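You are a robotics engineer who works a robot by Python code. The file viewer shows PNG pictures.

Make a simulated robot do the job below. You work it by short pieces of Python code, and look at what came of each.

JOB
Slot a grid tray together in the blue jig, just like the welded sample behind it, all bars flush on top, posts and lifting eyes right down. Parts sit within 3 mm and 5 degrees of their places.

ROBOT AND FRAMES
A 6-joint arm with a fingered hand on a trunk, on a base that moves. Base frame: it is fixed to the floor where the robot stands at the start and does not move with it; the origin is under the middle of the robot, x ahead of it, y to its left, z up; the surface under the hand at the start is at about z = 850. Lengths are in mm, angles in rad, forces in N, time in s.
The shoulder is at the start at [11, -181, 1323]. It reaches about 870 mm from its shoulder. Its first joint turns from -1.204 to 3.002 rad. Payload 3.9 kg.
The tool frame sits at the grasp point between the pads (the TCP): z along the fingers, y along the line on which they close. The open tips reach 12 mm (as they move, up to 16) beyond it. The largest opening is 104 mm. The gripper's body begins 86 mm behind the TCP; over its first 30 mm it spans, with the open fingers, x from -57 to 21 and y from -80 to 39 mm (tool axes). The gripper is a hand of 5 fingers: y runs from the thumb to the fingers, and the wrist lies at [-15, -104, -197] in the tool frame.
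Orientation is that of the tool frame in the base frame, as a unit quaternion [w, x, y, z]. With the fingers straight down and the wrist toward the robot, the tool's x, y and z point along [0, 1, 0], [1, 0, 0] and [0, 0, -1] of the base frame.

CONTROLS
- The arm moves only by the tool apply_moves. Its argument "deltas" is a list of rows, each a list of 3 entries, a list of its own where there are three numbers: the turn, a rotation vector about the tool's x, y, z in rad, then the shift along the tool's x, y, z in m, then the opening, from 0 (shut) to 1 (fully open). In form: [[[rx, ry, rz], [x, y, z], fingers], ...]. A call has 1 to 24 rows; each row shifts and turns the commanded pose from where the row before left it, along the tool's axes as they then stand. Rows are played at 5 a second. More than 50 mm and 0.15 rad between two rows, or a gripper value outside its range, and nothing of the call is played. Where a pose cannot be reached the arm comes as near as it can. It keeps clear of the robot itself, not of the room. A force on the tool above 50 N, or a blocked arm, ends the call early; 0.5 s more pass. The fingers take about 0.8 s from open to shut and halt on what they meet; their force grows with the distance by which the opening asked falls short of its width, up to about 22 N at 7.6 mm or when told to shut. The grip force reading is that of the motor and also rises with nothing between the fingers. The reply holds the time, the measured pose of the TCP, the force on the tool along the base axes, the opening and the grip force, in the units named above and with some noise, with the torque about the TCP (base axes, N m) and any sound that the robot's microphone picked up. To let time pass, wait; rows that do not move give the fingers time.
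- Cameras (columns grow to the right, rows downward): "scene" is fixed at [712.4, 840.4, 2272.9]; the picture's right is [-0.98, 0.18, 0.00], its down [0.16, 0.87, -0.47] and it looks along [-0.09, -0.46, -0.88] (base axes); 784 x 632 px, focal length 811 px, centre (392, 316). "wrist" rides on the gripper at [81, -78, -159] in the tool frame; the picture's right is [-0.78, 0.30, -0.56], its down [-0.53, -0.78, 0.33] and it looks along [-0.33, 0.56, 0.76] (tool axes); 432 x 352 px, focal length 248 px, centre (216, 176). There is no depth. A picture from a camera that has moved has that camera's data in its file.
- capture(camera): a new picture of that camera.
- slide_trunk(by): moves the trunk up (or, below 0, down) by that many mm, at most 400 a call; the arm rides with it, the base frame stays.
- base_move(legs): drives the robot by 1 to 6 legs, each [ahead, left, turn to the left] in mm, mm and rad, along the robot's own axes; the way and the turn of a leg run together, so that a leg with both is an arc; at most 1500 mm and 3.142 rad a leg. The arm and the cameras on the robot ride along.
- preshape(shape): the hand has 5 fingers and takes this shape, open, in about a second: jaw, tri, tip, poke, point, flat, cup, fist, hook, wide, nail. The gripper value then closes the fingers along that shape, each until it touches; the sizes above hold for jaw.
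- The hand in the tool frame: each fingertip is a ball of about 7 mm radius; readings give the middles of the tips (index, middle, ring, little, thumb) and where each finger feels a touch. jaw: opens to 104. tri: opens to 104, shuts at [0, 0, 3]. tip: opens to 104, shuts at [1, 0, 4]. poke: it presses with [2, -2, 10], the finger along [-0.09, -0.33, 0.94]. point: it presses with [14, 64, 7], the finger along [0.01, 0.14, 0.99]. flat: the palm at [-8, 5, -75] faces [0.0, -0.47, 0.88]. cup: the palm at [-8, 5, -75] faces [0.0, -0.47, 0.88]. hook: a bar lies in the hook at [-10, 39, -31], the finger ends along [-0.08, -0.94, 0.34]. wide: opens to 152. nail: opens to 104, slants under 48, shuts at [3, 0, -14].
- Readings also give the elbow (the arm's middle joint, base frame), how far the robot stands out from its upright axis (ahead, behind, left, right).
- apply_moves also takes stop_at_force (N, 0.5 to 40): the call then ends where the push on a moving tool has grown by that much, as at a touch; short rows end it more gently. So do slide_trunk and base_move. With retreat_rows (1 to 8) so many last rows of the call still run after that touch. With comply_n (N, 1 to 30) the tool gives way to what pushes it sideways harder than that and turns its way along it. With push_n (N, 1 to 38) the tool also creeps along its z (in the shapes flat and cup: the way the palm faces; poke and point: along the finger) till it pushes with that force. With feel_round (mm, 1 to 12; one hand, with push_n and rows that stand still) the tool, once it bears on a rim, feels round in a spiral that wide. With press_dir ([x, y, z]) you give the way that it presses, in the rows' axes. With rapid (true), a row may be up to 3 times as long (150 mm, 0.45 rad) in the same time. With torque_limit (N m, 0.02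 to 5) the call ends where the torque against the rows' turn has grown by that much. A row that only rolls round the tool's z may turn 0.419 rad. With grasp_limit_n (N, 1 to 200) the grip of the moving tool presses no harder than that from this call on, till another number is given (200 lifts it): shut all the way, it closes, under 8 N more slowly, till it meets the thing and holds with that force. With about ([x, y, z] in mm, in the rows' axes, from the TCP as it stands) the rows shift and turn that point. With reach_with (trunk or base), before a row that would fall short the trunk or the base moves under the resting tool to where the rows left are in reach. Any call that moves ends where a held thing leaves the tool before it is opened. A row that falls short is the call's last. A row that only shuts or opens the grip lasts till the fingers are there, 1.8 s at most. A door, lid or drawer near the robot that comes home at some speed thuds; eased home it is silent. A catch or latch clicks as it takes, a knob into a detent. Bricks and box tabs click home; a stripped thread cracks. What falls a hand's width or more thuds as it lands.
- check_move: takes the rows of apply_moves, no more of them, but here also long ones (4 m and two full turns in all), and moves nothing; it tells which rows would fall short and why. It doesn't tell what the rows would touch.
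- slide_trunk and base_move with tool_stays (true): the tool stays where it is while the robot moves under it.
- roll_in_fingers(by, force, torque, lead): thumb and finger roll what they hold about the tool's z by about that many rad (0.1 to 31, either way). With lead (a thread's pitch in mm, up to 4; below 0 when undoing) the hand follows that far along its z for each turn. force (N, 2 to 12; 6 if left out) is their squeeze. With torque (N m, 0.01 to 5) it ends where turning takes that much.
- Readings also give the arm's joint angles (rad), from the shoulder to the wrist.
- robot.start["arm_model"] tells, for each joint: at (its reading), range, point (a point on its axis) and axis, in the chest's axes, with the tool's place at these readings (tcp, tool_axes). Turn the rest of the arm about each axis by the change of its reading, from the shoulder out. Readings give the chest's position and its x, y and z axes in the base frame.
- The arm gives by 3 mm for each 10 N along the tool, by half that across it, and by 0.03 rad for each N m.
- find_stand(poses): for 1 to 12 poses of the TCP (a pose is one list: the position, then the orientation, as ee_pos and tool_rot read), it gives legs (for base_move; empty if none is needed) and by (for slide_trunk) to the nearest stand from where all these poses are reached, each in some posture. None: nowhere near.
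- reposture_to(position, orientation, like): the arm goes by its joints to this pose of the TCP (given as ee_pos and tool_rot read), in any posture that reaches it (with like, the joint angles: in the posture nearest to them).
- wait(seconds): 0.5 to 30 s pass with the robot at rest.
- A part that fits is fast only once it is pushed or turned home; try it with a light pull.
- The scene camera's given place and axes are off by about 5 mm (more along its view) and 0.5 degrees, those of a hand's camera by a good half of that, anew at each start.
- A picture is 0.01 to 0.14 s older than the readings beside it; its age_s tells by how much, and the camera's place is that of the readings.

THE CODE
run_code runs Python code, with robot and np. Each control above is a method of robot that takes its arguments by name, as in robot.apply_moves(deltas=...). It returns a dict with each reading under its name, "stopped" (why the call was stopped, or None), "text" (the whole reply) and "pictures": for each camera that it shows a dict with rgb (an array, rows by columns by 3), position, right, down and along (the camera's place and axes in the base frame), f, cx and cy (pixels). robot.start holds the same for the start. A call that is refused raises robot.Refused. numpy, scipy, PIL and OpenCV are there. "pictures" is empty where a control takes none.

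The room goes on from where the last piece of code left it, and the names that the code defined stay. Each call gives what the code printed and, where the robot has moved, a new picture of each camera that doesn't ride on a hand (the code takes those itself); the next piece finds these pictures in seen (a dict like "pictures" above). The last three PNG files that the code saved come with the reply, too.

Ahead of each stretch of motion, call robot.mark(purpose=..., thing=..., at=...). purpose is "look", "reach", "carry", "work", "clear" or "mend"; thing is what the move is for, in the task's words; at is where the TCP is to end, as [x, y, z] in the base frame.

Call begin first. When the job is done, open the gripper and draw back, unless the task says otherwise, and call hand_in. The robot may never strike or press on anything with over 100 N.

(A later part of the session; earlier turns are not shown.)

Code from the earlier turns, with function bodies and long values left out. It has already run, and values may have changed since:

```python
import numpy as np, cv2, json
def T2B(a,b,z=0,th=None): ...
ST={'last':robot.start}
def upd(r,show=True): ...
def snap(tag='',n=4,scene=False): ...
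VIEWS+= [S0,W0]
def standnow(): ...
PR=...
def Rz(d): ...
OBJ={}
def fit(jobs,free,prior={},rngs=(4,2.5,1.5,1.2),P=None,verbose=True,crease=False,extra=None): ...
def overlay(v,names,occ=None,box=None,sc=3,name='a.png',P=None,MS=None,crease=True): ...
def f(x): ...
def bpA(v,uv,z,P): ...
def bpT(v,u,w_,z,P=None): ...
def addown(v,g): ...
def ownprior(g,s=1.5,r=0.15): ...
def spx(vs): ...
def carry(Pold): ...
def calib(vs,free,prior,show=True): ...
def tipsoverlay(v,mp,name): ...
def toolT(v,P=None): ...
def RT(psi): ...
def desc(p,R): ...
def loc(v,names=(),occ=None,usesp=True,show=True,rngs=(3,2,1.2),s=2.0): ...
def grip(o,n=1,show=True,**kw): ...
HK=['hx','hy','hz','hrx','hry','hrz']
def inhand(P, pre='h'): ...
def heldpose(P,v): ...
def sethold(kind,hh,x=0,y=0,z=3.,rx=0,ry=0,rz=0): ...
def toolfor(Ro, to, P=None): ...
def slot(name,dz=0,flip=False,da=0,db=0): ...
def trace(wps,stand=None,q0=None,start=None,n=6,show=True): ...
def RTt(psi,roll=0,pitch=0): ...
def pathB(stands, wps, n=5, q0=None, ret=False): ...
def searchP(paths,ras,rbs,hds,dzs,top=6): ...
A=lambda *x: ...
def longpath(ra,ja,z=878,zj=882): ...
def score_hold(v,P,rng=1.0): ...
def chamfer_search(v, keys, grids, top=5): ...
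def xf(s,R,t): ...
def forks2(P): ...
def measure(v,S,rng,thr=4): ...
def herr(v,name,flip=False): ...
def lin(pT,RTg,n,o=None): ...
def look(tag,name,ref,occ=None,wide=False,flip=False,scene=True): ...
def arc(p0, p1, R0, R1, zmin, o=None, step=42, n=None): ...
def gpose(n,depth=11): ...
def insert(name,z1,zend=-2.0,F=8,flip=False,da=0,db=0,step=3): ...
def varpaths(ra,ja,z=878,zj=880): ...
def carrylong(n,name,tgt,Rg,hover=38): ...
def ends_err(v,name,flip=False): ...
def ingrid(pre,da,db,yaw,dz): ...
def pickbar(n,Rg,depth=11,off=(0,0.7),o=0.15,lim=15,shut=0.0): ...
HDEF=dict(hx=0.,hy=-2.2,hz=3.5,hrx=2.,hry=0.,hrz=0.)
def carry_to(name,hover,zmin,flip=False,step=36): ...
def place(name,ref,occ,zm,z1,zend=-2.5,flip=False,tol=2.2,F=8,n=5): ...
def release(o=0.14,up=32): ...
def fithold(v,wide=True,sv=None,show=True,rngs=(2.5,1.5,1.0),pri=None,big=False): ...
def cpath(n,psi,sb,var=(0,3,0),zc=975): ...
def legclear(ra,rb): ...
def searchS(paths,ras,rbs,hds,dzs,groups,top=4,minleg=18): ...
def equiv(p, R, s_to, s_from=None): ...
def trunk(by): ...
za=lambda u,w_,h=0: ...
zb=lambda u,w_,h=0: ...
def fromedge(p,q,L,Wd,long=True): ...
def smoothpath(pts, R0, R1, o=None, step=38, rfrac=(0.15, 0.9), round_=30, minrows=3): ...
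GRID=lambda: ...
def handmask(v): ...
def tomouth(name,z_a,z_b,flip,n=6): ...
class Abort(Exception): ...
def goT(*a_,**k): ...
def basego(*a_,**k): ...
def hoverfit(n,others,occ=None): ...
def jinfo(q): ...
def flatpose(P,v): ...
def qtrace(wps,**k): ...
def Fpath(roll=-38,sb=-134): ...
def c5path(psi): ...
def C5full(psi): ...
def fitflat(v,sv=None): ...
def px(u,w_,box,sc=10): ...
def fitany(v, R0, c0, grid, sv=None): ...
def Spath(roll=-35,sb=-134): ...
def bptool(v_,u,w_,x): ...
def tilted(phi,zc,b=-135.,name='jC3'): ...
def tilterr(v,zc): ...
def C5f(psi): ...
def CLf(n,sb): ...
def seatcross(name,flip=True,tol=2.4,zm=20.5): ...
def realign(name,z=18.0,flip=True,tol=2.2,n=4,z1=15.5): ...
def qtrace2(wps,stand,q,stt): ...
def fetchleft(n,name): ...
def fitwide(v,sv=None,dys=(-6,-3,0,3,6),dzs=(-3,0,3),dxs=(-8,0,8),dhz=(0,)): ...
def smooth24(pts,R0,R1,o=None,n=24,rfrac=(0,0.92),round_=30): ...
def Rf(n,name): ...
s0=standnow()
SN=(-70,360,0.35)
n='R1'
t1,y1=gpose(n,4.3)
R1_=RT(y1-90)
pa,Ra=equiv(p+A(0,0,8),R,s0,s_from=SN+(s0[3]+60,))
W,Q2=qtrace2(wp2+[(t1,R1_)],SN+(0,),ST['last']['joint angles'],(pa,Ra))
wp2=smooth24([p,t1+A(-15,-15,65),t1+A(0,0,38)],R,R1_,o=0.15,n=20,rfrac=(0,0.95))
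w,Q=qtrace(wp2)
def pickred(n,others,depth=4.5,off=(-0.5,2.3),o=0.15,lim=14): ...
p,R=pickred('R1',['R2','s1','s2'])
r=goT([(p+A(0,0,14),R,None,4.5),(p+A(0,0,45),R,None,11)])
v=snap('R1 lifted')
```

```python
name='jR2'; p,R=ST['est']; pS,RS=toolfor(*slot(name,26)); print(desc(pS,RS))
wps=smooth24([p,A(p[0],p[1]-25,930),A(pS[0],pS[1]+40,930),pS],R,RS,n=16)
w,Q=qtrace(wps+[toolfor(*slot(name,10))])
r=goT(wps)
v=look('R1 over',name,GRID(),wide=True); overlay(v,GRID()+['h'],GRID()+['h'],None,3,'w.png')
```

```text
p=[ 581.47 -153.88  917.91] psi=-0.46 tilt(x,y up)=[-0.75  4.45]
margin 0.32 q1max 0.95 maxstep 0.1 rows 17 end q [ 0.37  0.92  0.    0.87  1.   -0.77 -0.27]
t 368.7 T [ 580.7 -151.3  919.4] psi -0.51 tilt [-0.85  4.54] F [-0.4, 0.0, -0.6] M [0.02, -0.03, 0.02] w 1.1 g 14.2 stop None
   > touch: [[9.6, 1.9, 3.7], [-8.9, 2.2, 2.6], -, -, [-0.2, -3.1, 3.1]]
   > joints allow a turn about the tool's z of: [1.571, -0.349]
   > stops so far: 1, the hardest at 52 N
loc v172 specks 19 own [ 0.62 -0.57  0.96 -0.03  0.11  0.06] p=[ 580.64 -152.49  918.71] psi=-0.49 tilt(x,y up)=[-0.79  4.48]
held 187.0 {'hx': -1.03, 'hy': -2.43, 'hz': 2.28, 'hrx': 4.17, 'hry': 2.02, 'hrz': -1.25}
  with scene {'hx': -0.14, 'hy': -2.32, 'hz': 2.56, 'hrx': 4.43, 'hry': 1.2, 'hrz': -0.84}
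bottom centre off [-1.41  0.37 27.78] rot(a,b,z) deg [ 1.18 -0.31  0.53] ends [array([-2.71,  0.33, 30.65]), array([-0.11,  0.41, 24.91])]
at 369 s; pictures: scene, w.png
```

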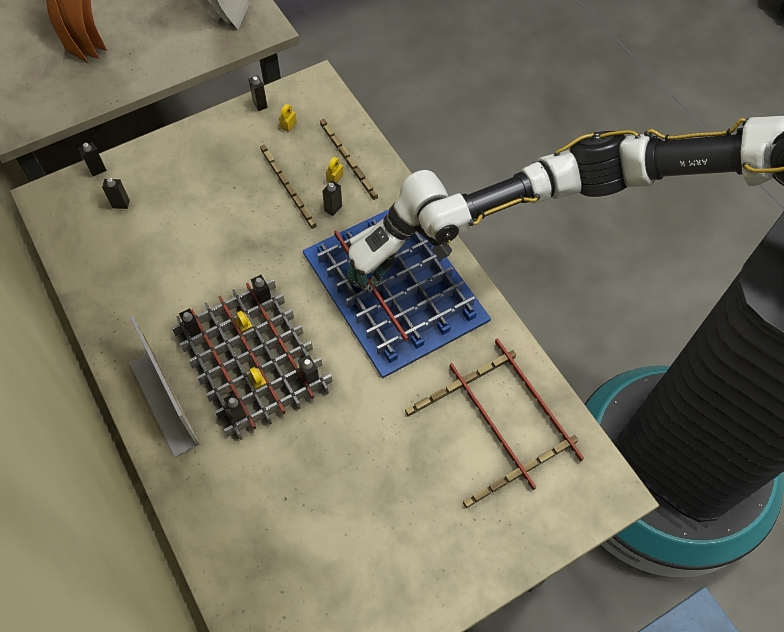

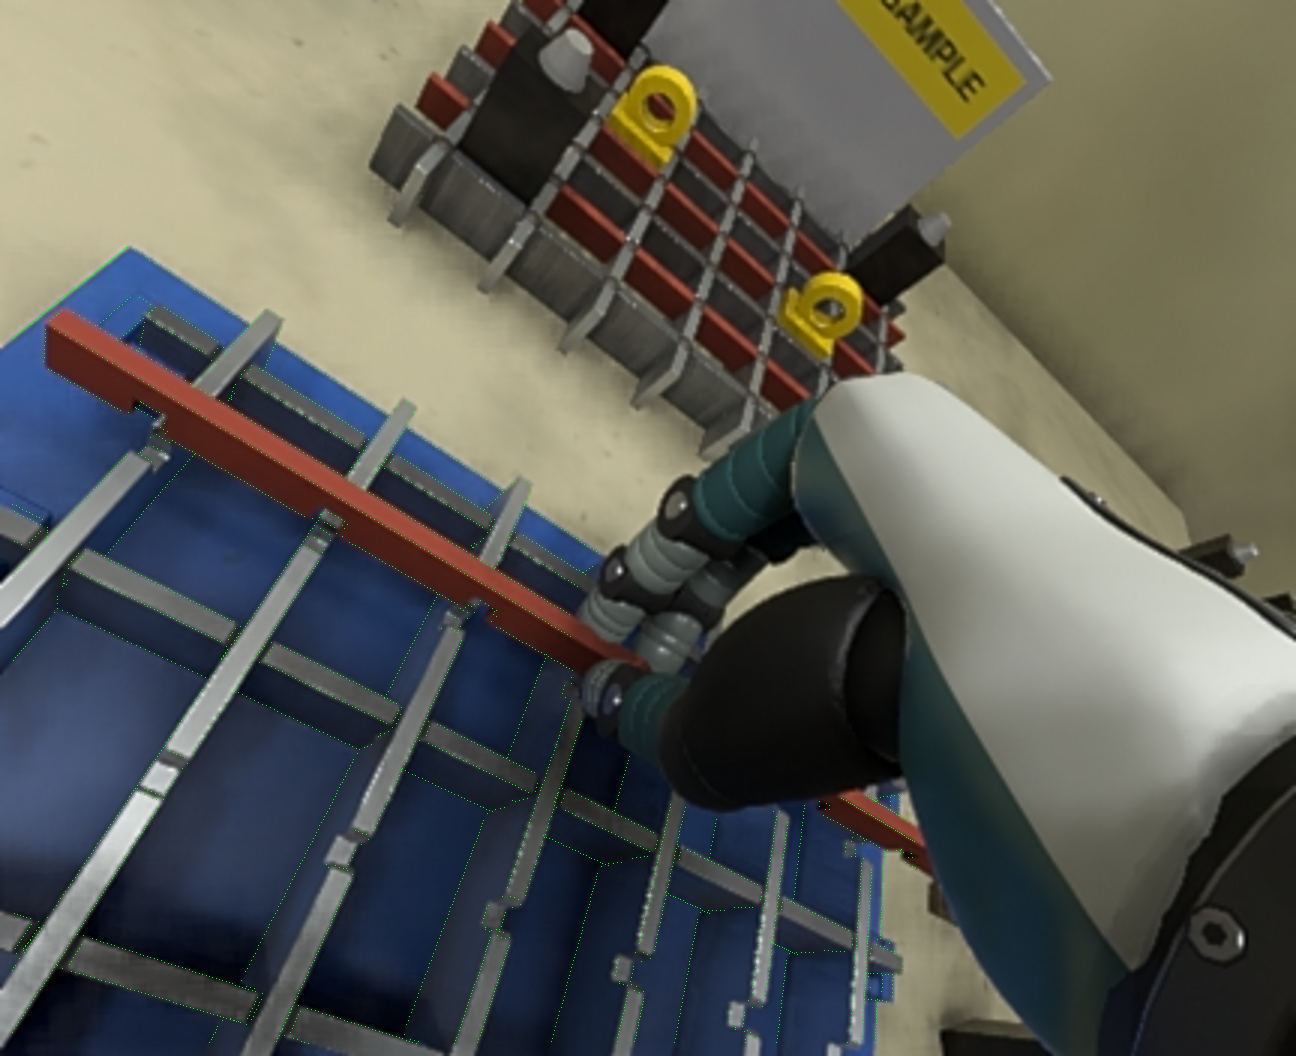

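```python
def lookR(tag,name,pri=None,img=True):
    G=GRID(); v=snap(tag); loc(v,G,G+['h']); sv=snap('s',scene=True,n=6); g='v%d'%(len(VIEWS)-1); addown(sv,g); sv['piv_'+g]=A(520,-154,885); sv['twin']=v
    fit([(sv,G,G+['h'])],[g+'a',g+'b',g+'y'],{g+'a':1,g+'b':1,g+'y':0.1},rngs=(1.5,1.0),crease=True,verbose=False)
    base=dict(PR); pri=pri or dict(hx=1.0,hy=1.0,hz=0.8,hrx=4,hry=3,hrz=3)
    fithold(v,wide=True,show=False)
    for k in ('hx','hz'): PR[k]=0.5*(PR[k]+base[k])
    pr={k:((base[k],pri[k]) if k in('hx','hz','hy') else pri[k]) for k in HK}
    fit([(v,['h']),(sv,['h'])],HK,pr,rngs=(2,1.5,1.0),crease=True,verbose=True)
    print(' scene own',np.round([PR[g+k] for k in('a','b','y')],2)); herr(v,name)
    if img: overlay(v,G+['h'],G+['h'],None,3,'w.png'); overlay(sv,G+['h'],G+['h'],(310,205,480,375),7,'s.png')
    return v,sv
PR.update(hx=0.2,hy=-1.9,hz=3.2,hrx=4.4,hry=0.9,hrz=-0.75)
v,sv=lookR('R1 over2',name)
```

```text
loc v174 specks 19 own [ 0.63 -0.58  0.96 -0.03  0.11  0.06] p=[ 580.64 -152.49  918.7 ] psi=-0.49 tilt(x,y up)=[-0.79  4.48]
n 287 mad 0.108 hx=0.01±0.23 hy=-2.19±0.14 hz=2.85±0.29 hrx=4.50±0.52 hry=1.22±0.19 hrz=-0.85±0.10
 scene own [ 0.01 -0.37  0.01]
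bottom centre off [-1.16  1.25 27.21] rot(a,b,z) deg [0.4  0.02 0.09] ends [array([-1.39,  1.24, 28.18]), array([-0.93,  1.25, 26.24])]
at 369 s; pictures: w.png, s.png
```

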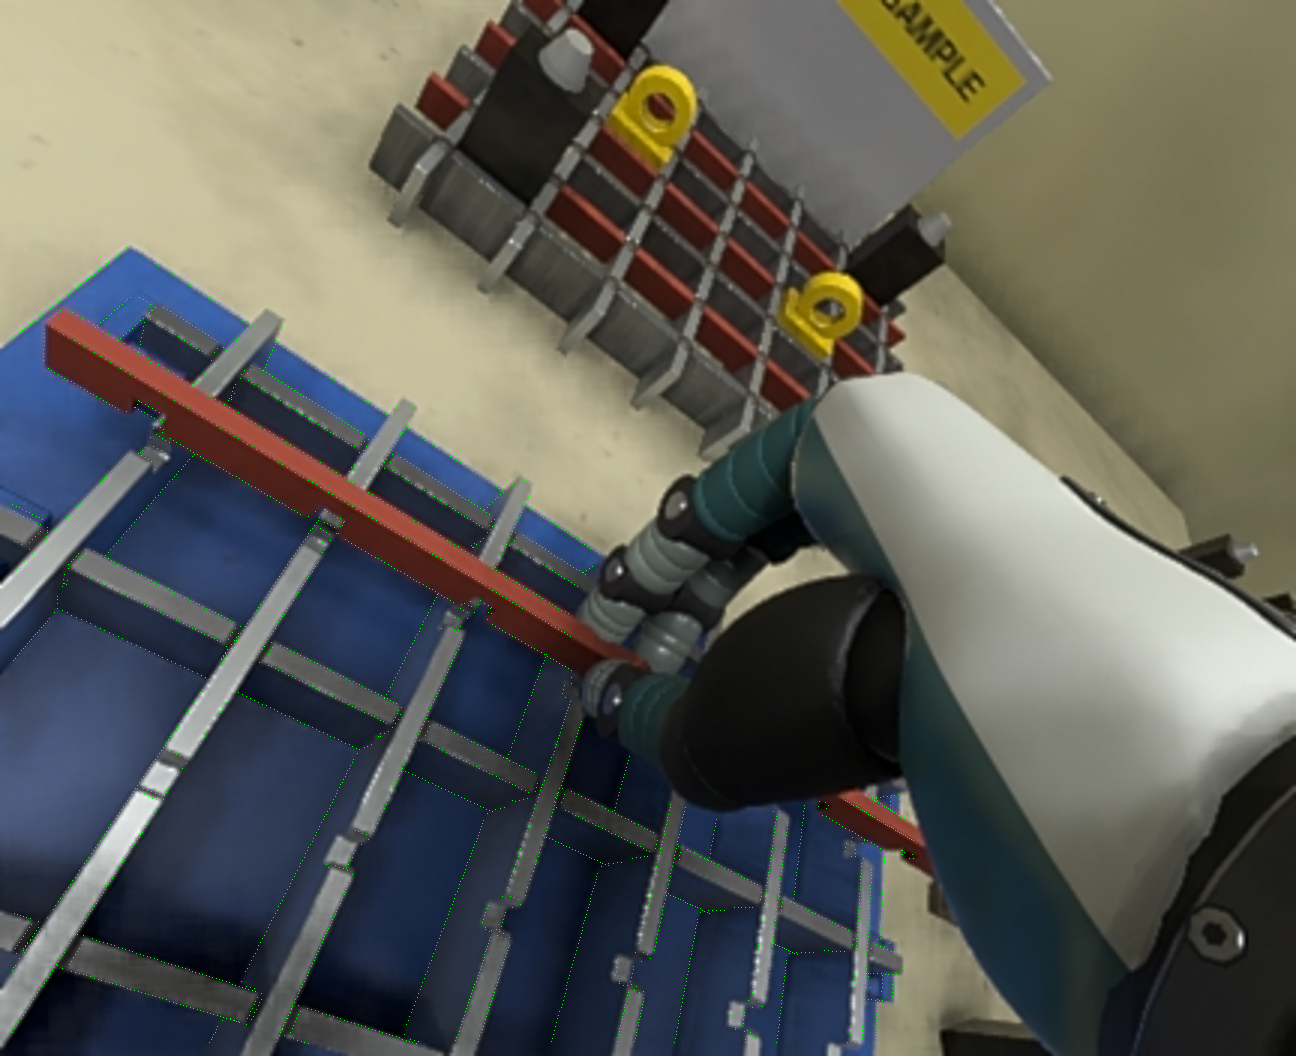

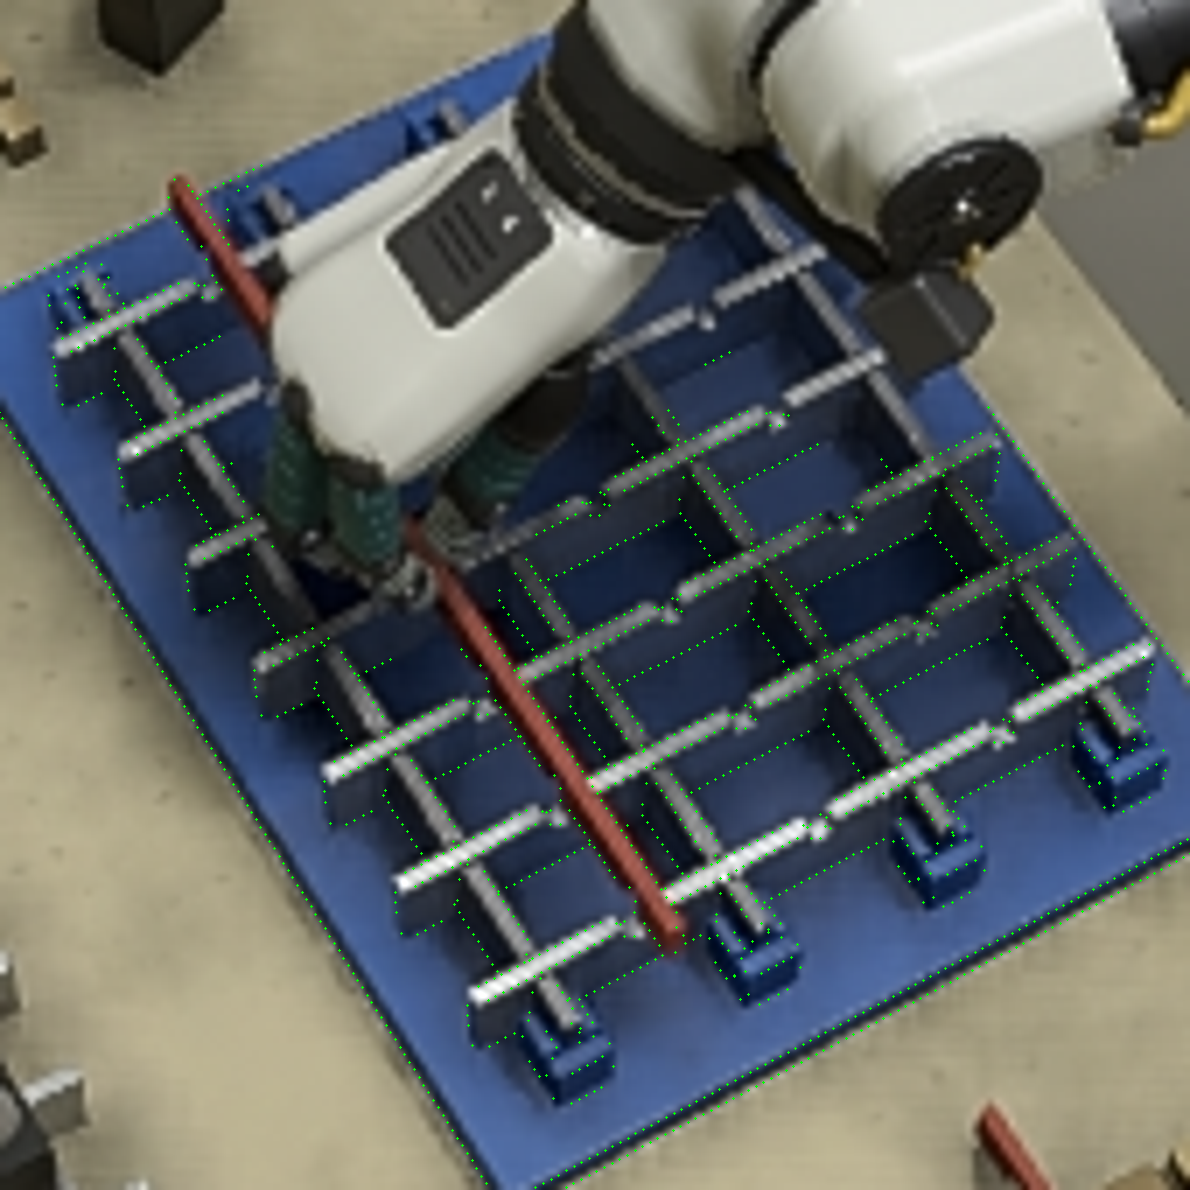

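```python
p1,R1=toolfor(*slot(name,18)); p2,R2=toolfor(*slot(name,12.2))
r=goT(lin(p1,R1,4)+[(p2,R2,None,2.5)],stop_at_force=3); print(r['fingertips'])
v,sv=lookR('R1 low',name)
```

```text
t 370.6 T [ 581.1 -153.8  904.4] psi -0.51 tilt [-0.85  4.54] F [1.8, -0.1, -1.8] M [-0.02, -0.04, 0.04] w 0.6 g 13.9 stop None
   > touch: [[9.7, 1.8, 3.8], [-9.1, 2.6, 2.9], -, -, [1.8, -3.0, 2.9]]
   > joints allow a turn about the tool's z of: [1.396, -0.175]
   > stops so far: 1, the hardest at 52 N
[[9.5, 5.4, 4.1], [-8.8, 6.9, 3.0], [-24.8, -5.4, -66.2], [-37.5, -6.3, -70.9], [1.4, -7.8, 3.3]]
loc v176 specks 12 own [-0.89 -0.86  0.22  0.09  0.16 -0.1 ] p=[ 581.21 -154.99  904.54] psi=-0.51 tilt(x,y up)=[-0.74  4.51]
n 304 mad 0.086 hx=-0.14±0.27 hy=-2.29±0.13 hz=2.82±0.26 hrx=3.40±0.52 hry=-0.40±0.17 hrz=-0.77±0.08
 scene own [ 0.01 -0.36  0.01]
bottom centre off [-0.5  -1.68 13.08] rot(a,b,z) deg [-1.18 -1.1  -0.06] ends [array([-0.33, -1.71, 10.18]), array([-0.67, -1.65, 15.97])]
at 371 s; pictures: scene, w.png, s.png
```

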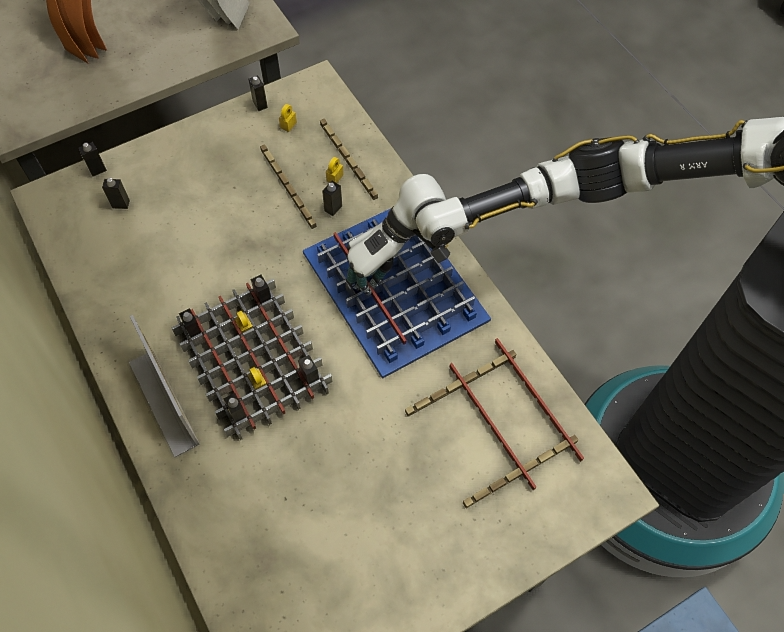

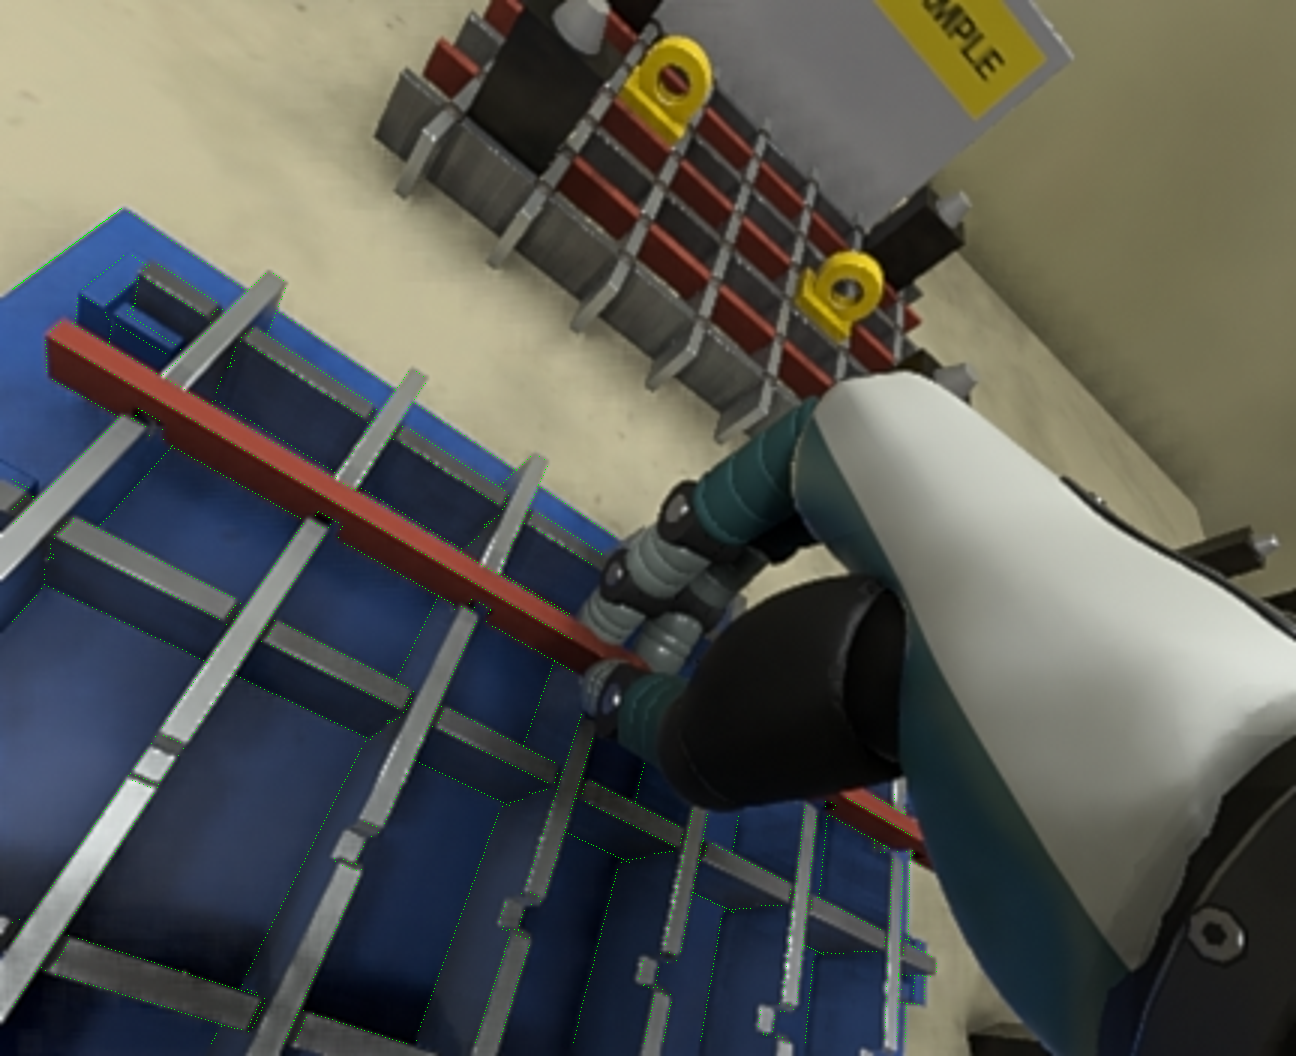

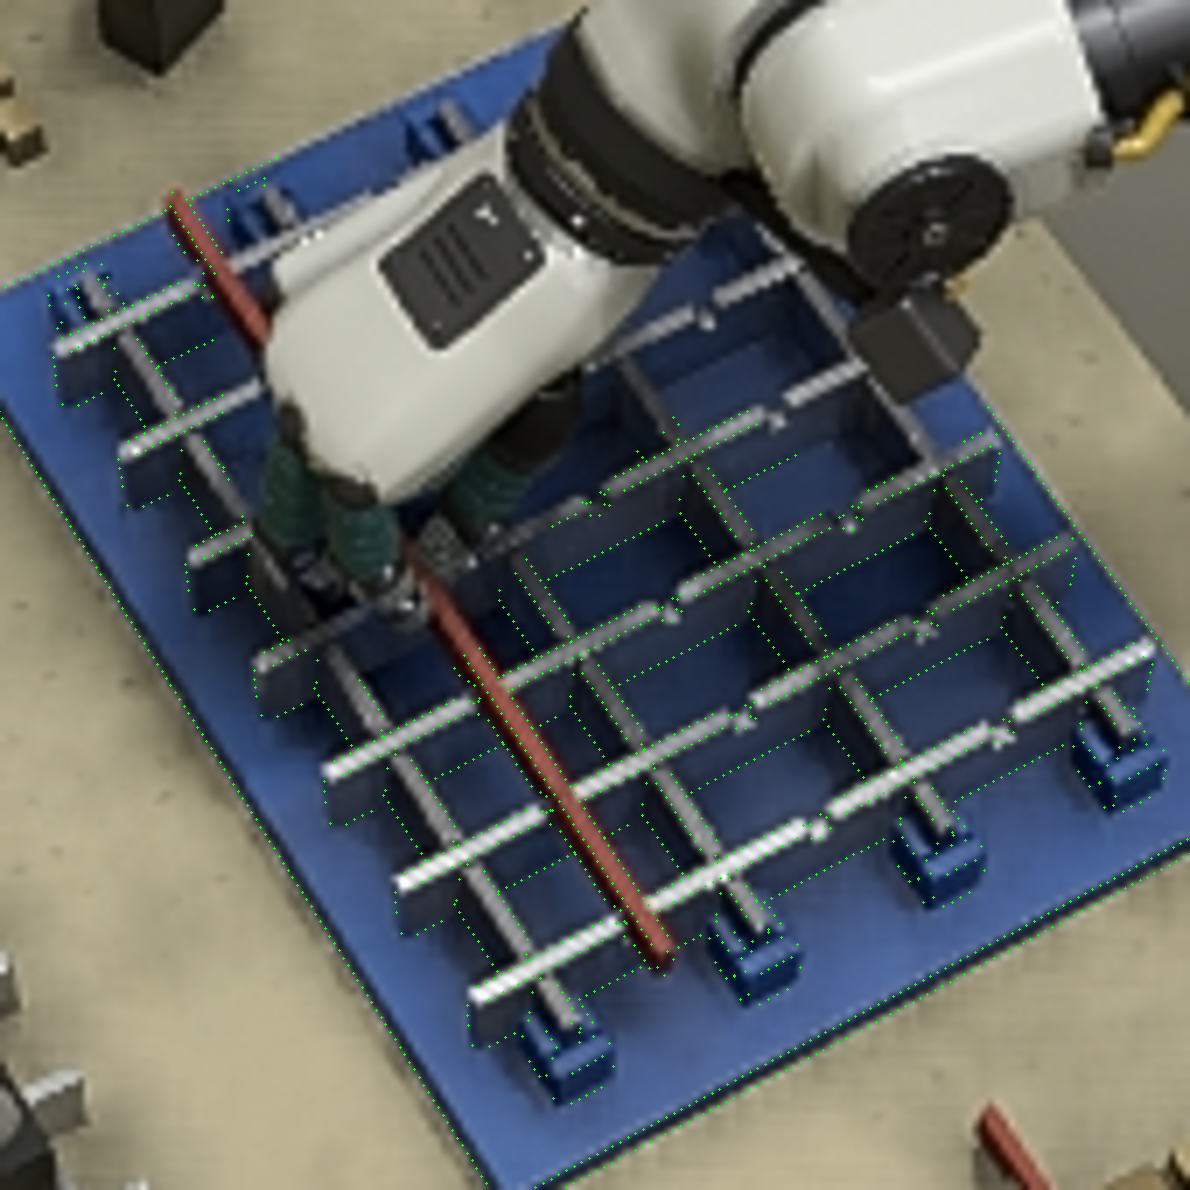

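```python
p2,R2=toolfor(*slot(name,11.0))
r=goT(lin(p2,R2,3),stop_at_force=4); print(r['fingertips']); ST['cmd']=ST['est']
v,sv=lookR('R1 low2',name)
```

```text
t 371.9 T [ 581.5 -153.4  904. ] psi -0.63 tilt [-0.27  3.57] F [-0.2, -0.1, 0.8] M [0.01, 0.03, -0.02] w 0.6 g 13.8 stop stopped in row 3: the force on the tool changed by as much as was asked; the commanded pose now lies on the row's line, as far along as the tool got
   > touch: [[8.4, 1.8, 3.7], [-9.2, 2.0, 3.4], -, -, [1.3, -4.0, 3.3]]
   > joints allow a turn about the tool's z of: [1.396, -0.175]
   > stops so far: 1, the hardest at 52 N
   > stopped in row 3: the force on the tool changed by as much as was asked; the commanded pose now lies on the row's line, as far along as the tool got
[[9.5, 5.4, 4.1], [-8.8, 6.9, 3.0], [-24.8, -3.7, -65.9], [-37.5, -6.3, -70.9], [1.4, -7.8, 3.3]]
loc v178 specks 13 own [-0.48 -1.77 -0.02  0.16  0.09  0.08] p=[ 581.64 -154.57  904.17] psi=-0.51 tilt(x,y up)=[-0.21  3.52]
n 271 mad 0.086 hx=-0.08±0.27 hy=-2.42±0.17 hz=2.72±0.38 hrx=4.20±0.55 hry=-0.91±0.24 hrz=-0.75±0.12
 scene own [ 0.   -0.35  0.01]
bottom centre off [-0.58 -1.17 12.83] rot(a,b,z) deg [-1.14  0.68 -0.05] ends [array([-0.47, -1.2 , 10.05]), array([-0.68, -1.14, 15.62])]
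at 372 s; pictures: scene, w.png, s.png
```

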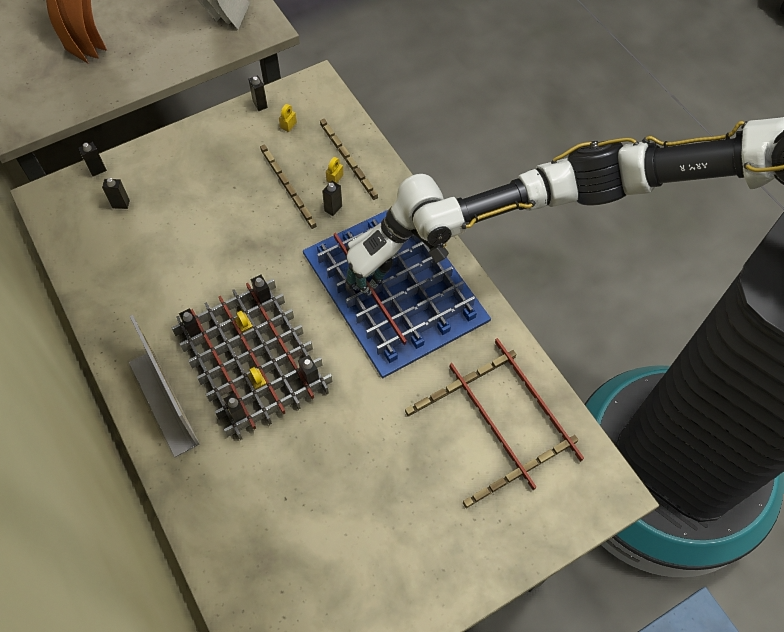

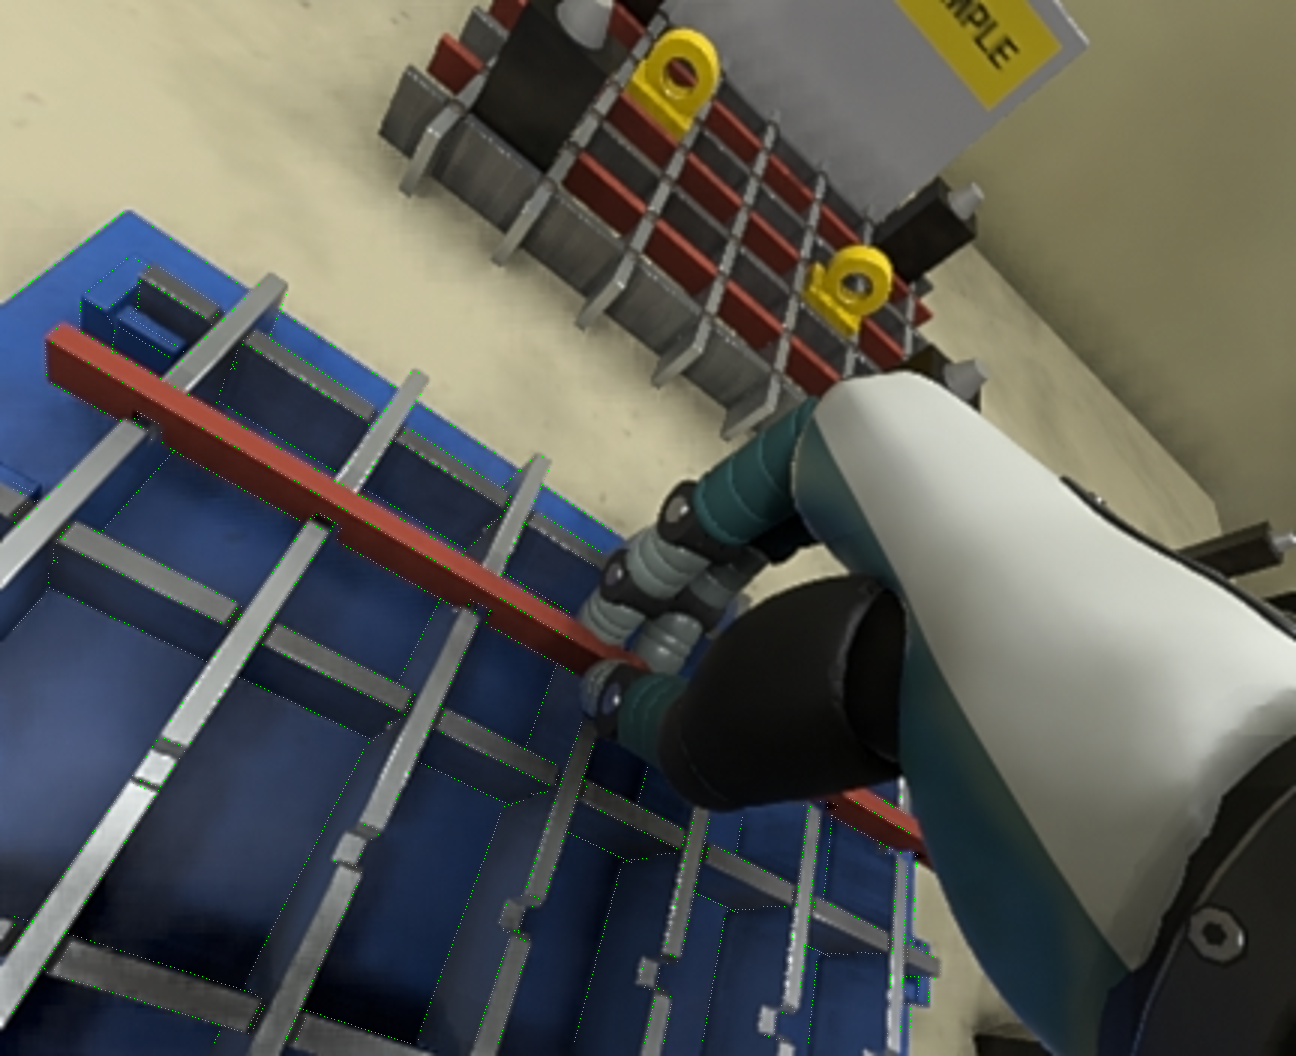

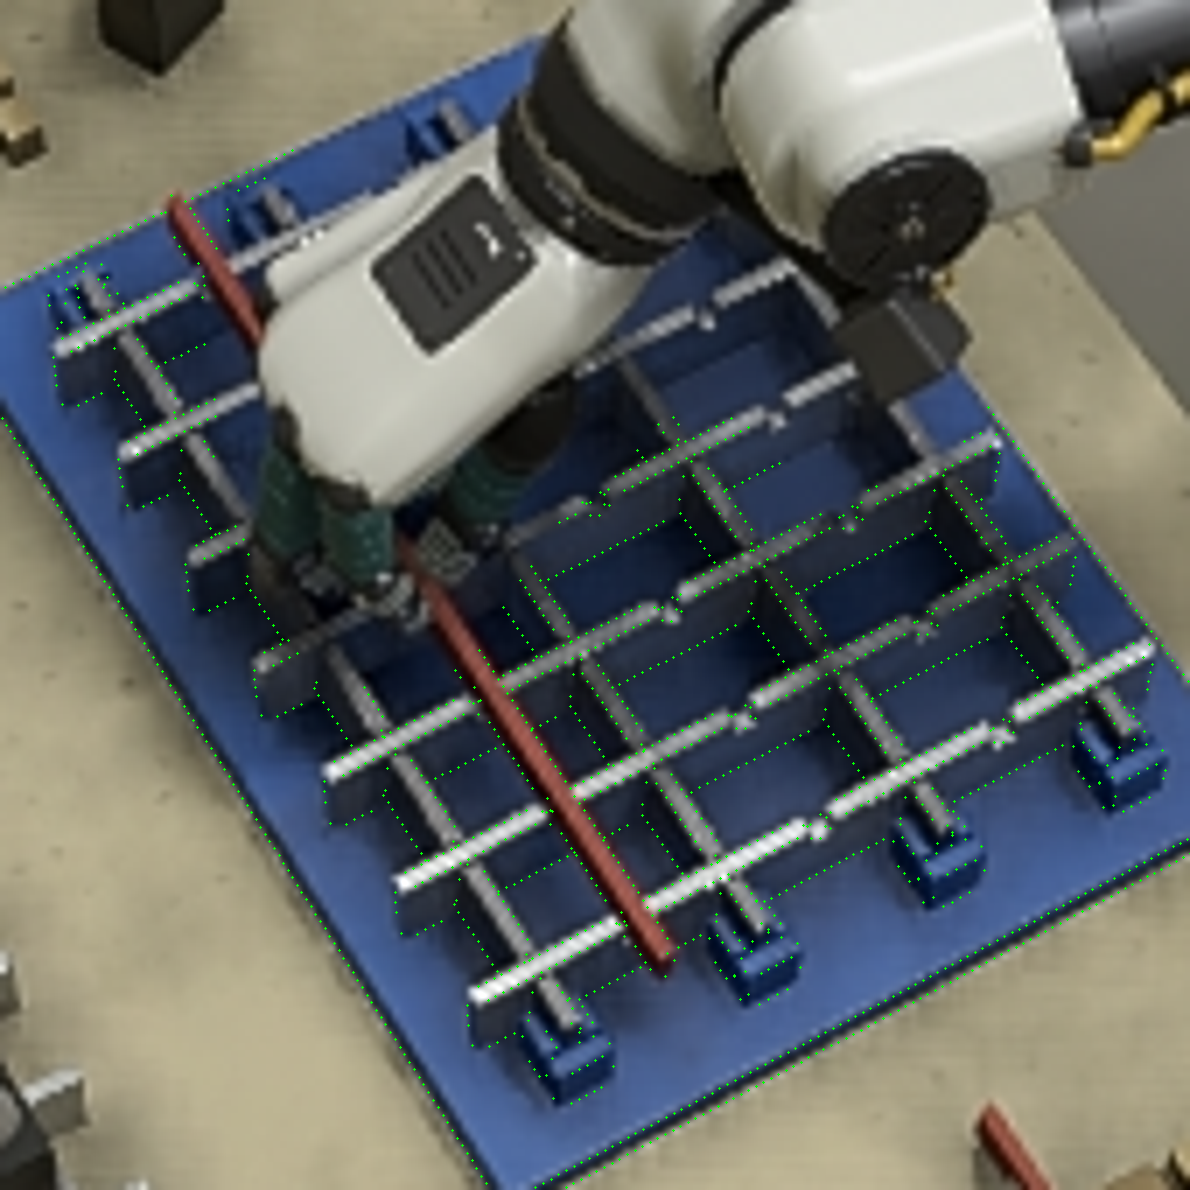

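```python
for i in range(7):
    PR['pC%da'%i]=0.; PR['pC%db'%i]=0.; PR['pC%dy'%i]=0.
    OBJ['pC%d'%i]=('cross',(lambda i: lambda P,v_: (lambda Rt:(Rz(P['pC%dy'%i])@Rt[0],Rt[1]+A(P['pC%da'%i],P['pC%db'%i],0)))(OBJ['jC%d'%i][1](P,v_)))(i))
PC=['pC%d'%i for i in range(7)]; GG=[g for g in GRID() if not g.startswith('jC')]
vs=[VIEWS[i] for i in (172,174,176,178)]
keys=[c+k for c in PC for k in 'aby']
fit([(x,PC,GG+PC) for x in vs[:2]],keys,{k:(0,1 if k[-1]!='y' else 0.3) for k in keys},rngs=(1.5,1.0),crease=True)
overlay(v,PC+['h'],GG+PC+['h'],(250,240,340,330),12,'a.png'); overlay(v,PC+['h'],GG+PC+['h'],(10,100,130,200),10,'b.png')
print({k:round(PR[k],2) for k in PR if k in('nw','ch','nd','th','Hr','Hc','ndt','nt','cw')}); print([k for k in PR if len(k)<=4 and not k.startswith('v')][:90])
```

```text
n 1545 mad 0.107 pC0a=-0.36±0.23 pC0b=0.13±0.12 pC0y=0.05±0.11 pC1a=0.28±0.11 pC1b=-0.01±0.03 pC1y=-0.01±0.04 pC2a=0.42±0.13 pC2b=-0.03±0.05 pC2y=0.05±0.07 pC3a=0.12±0.25 pC3b=-0.09±0.06 pC3y=0.06±0.13 pC4a=0.04±0.21 pC4b=0.46±0.09 pC4y=0.11±0.20 pC5a=0.42±0.21 pC5b=0.07±0.15 pC5y=-0.11±0.23 pC6a=0.13±0.28 pC6b=-0.06±0.19 pC6y=0.03±0.25
{'Hr': np.float64(14.78), 'Hc': np.float64(29.28), 'nw': np.float64(6.13), 'ch': 1.2}
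['wx', 'wy', 'wz', 'wrx', 'wry', 'wrz', 'sx', 'sy', 'sz', 'srx', 'sry', 'srz', 'zt', 'T', 'H', 'Hr', 'Hc', 'L', 'Lc', 'nw', 'ch', 'pj', 'pr', 'ja', 'jb', 'jy', 'jt', 'jA', 'jB', 'fl', 'fw', 'fh', 'fo', 'R3a', 'R3b', 'R3y', 'G4a', 'G4b', 'G4y', 'G3a', 'G3b', 'G3y', 'R2a', 'R2b', 'R2y', 'G2a', 'G2b', 'G2y', 'R1a', 'R1b', 'R1y', 'G1a', 'G1b', 'G1y', 'C1a', 'C1b', 'C1y', 'C2a', 'C2b', 'C2y', 'C3a', 'C3b', 'C3y', 'C4a', 'C4b', 'C4y', 'C5a', 'C5b', 'C5y', 'C6a', 'C6b', 'C6y', 'C7a', 'C7b', 'C7y', 's1a', 's1b', 's1y', 's2a', 's2b', 's2y', 'ma', 'mb', 'my', 'zr', 'wk', 'sk', 'wf', 'sf', 'B1a']
at 372 s; pictures: a.png, b.png
```

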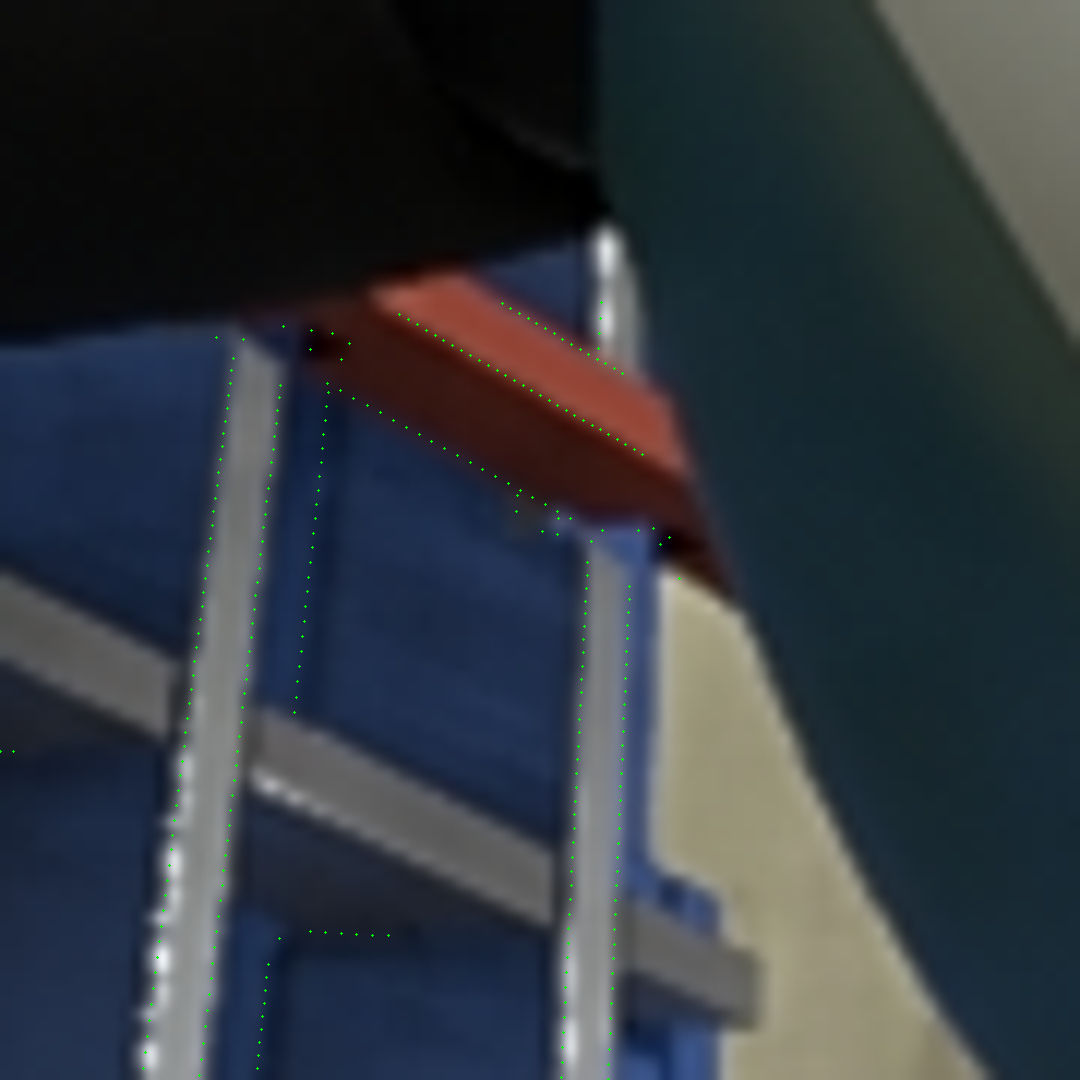

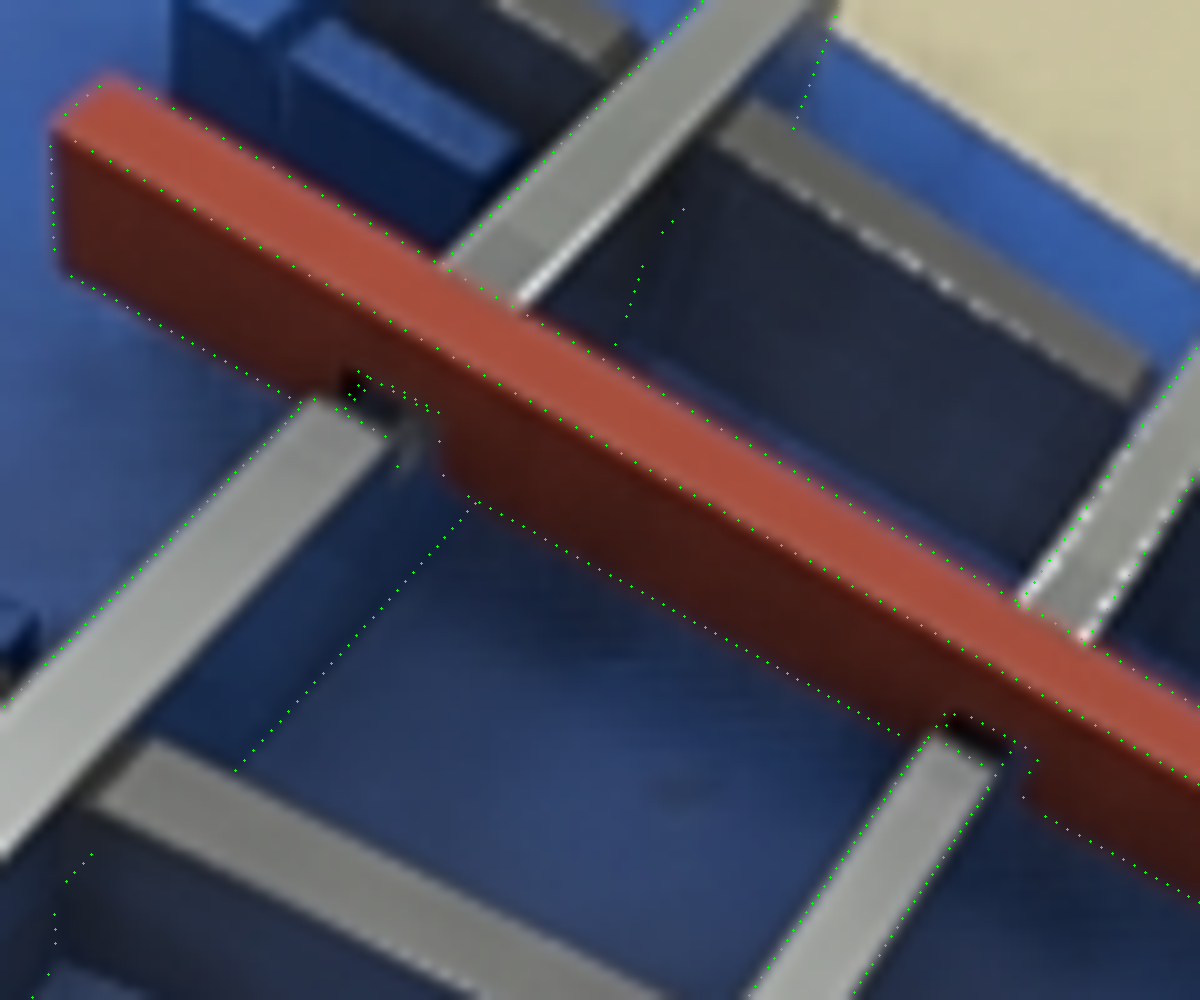

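```python
p,R=ST['est']
r=goT([(p+A(0.3,0.4,0.7),R,None,3),(p+A(0.9,1.4,0.7),R,None,3),(p+A(0.9,1.4,0.0),R,None,3)]); print(r['fingertips']); ST['cmd']=ST['est']
v,sv=lookR('R1 low3',name)
```

```text
t 372.5 T [ 582.4 -152.4  906. ] psi -0.63 tilt [-0.27  3.57] F [-1.3, -0.1, 1.7] M [0.01, 0.05, 0.01] w 0.6 g 14.4 stop None
   > touch: [[9.7, 1.9, 3.9], [-9.2, 1.2, 2.3], -, -, [0.6, -3.4, 4.6]]
   > joints allow a turn about the tool's z of: [1.396, -0.175]
   > stops so far: 1, the hardest at 52 N
[[9.5, 5.4, 4.1], [-8.8, 6.9, 3.0], [-24.8, -3.7, -65.9], [-37.5, -6.3, -70.9], [1.4, -7.8, 3.3]]
loc v180 specks 12 own [ 0.97 -0.62  0.85  0.09  0.1   0.03] p=[ 581.93 -153.27  904.03] psi=-0.52 tilt(x,y up)=[-0.22  3.5 ]
n 279 mad 0.086 hx=-0.13±0.30 hy=-2.51±0.18 hz=2.62±0.38 hrx=4.20±0.55 hry=-0.43±0.24 hrz=-0.52±0.12
 scene own [ 0.   -0.35  0.01]
bottom centre off [-0.39  0.17 12.78] rot(a,b,z) deg [-0.66  0.7  -0.27] ends [array([ 0.27,  0.16, 11.17]), array([-1.04,  0.17, 14.39])]
at 373 s; pictures: scene, w.png, s.png
```

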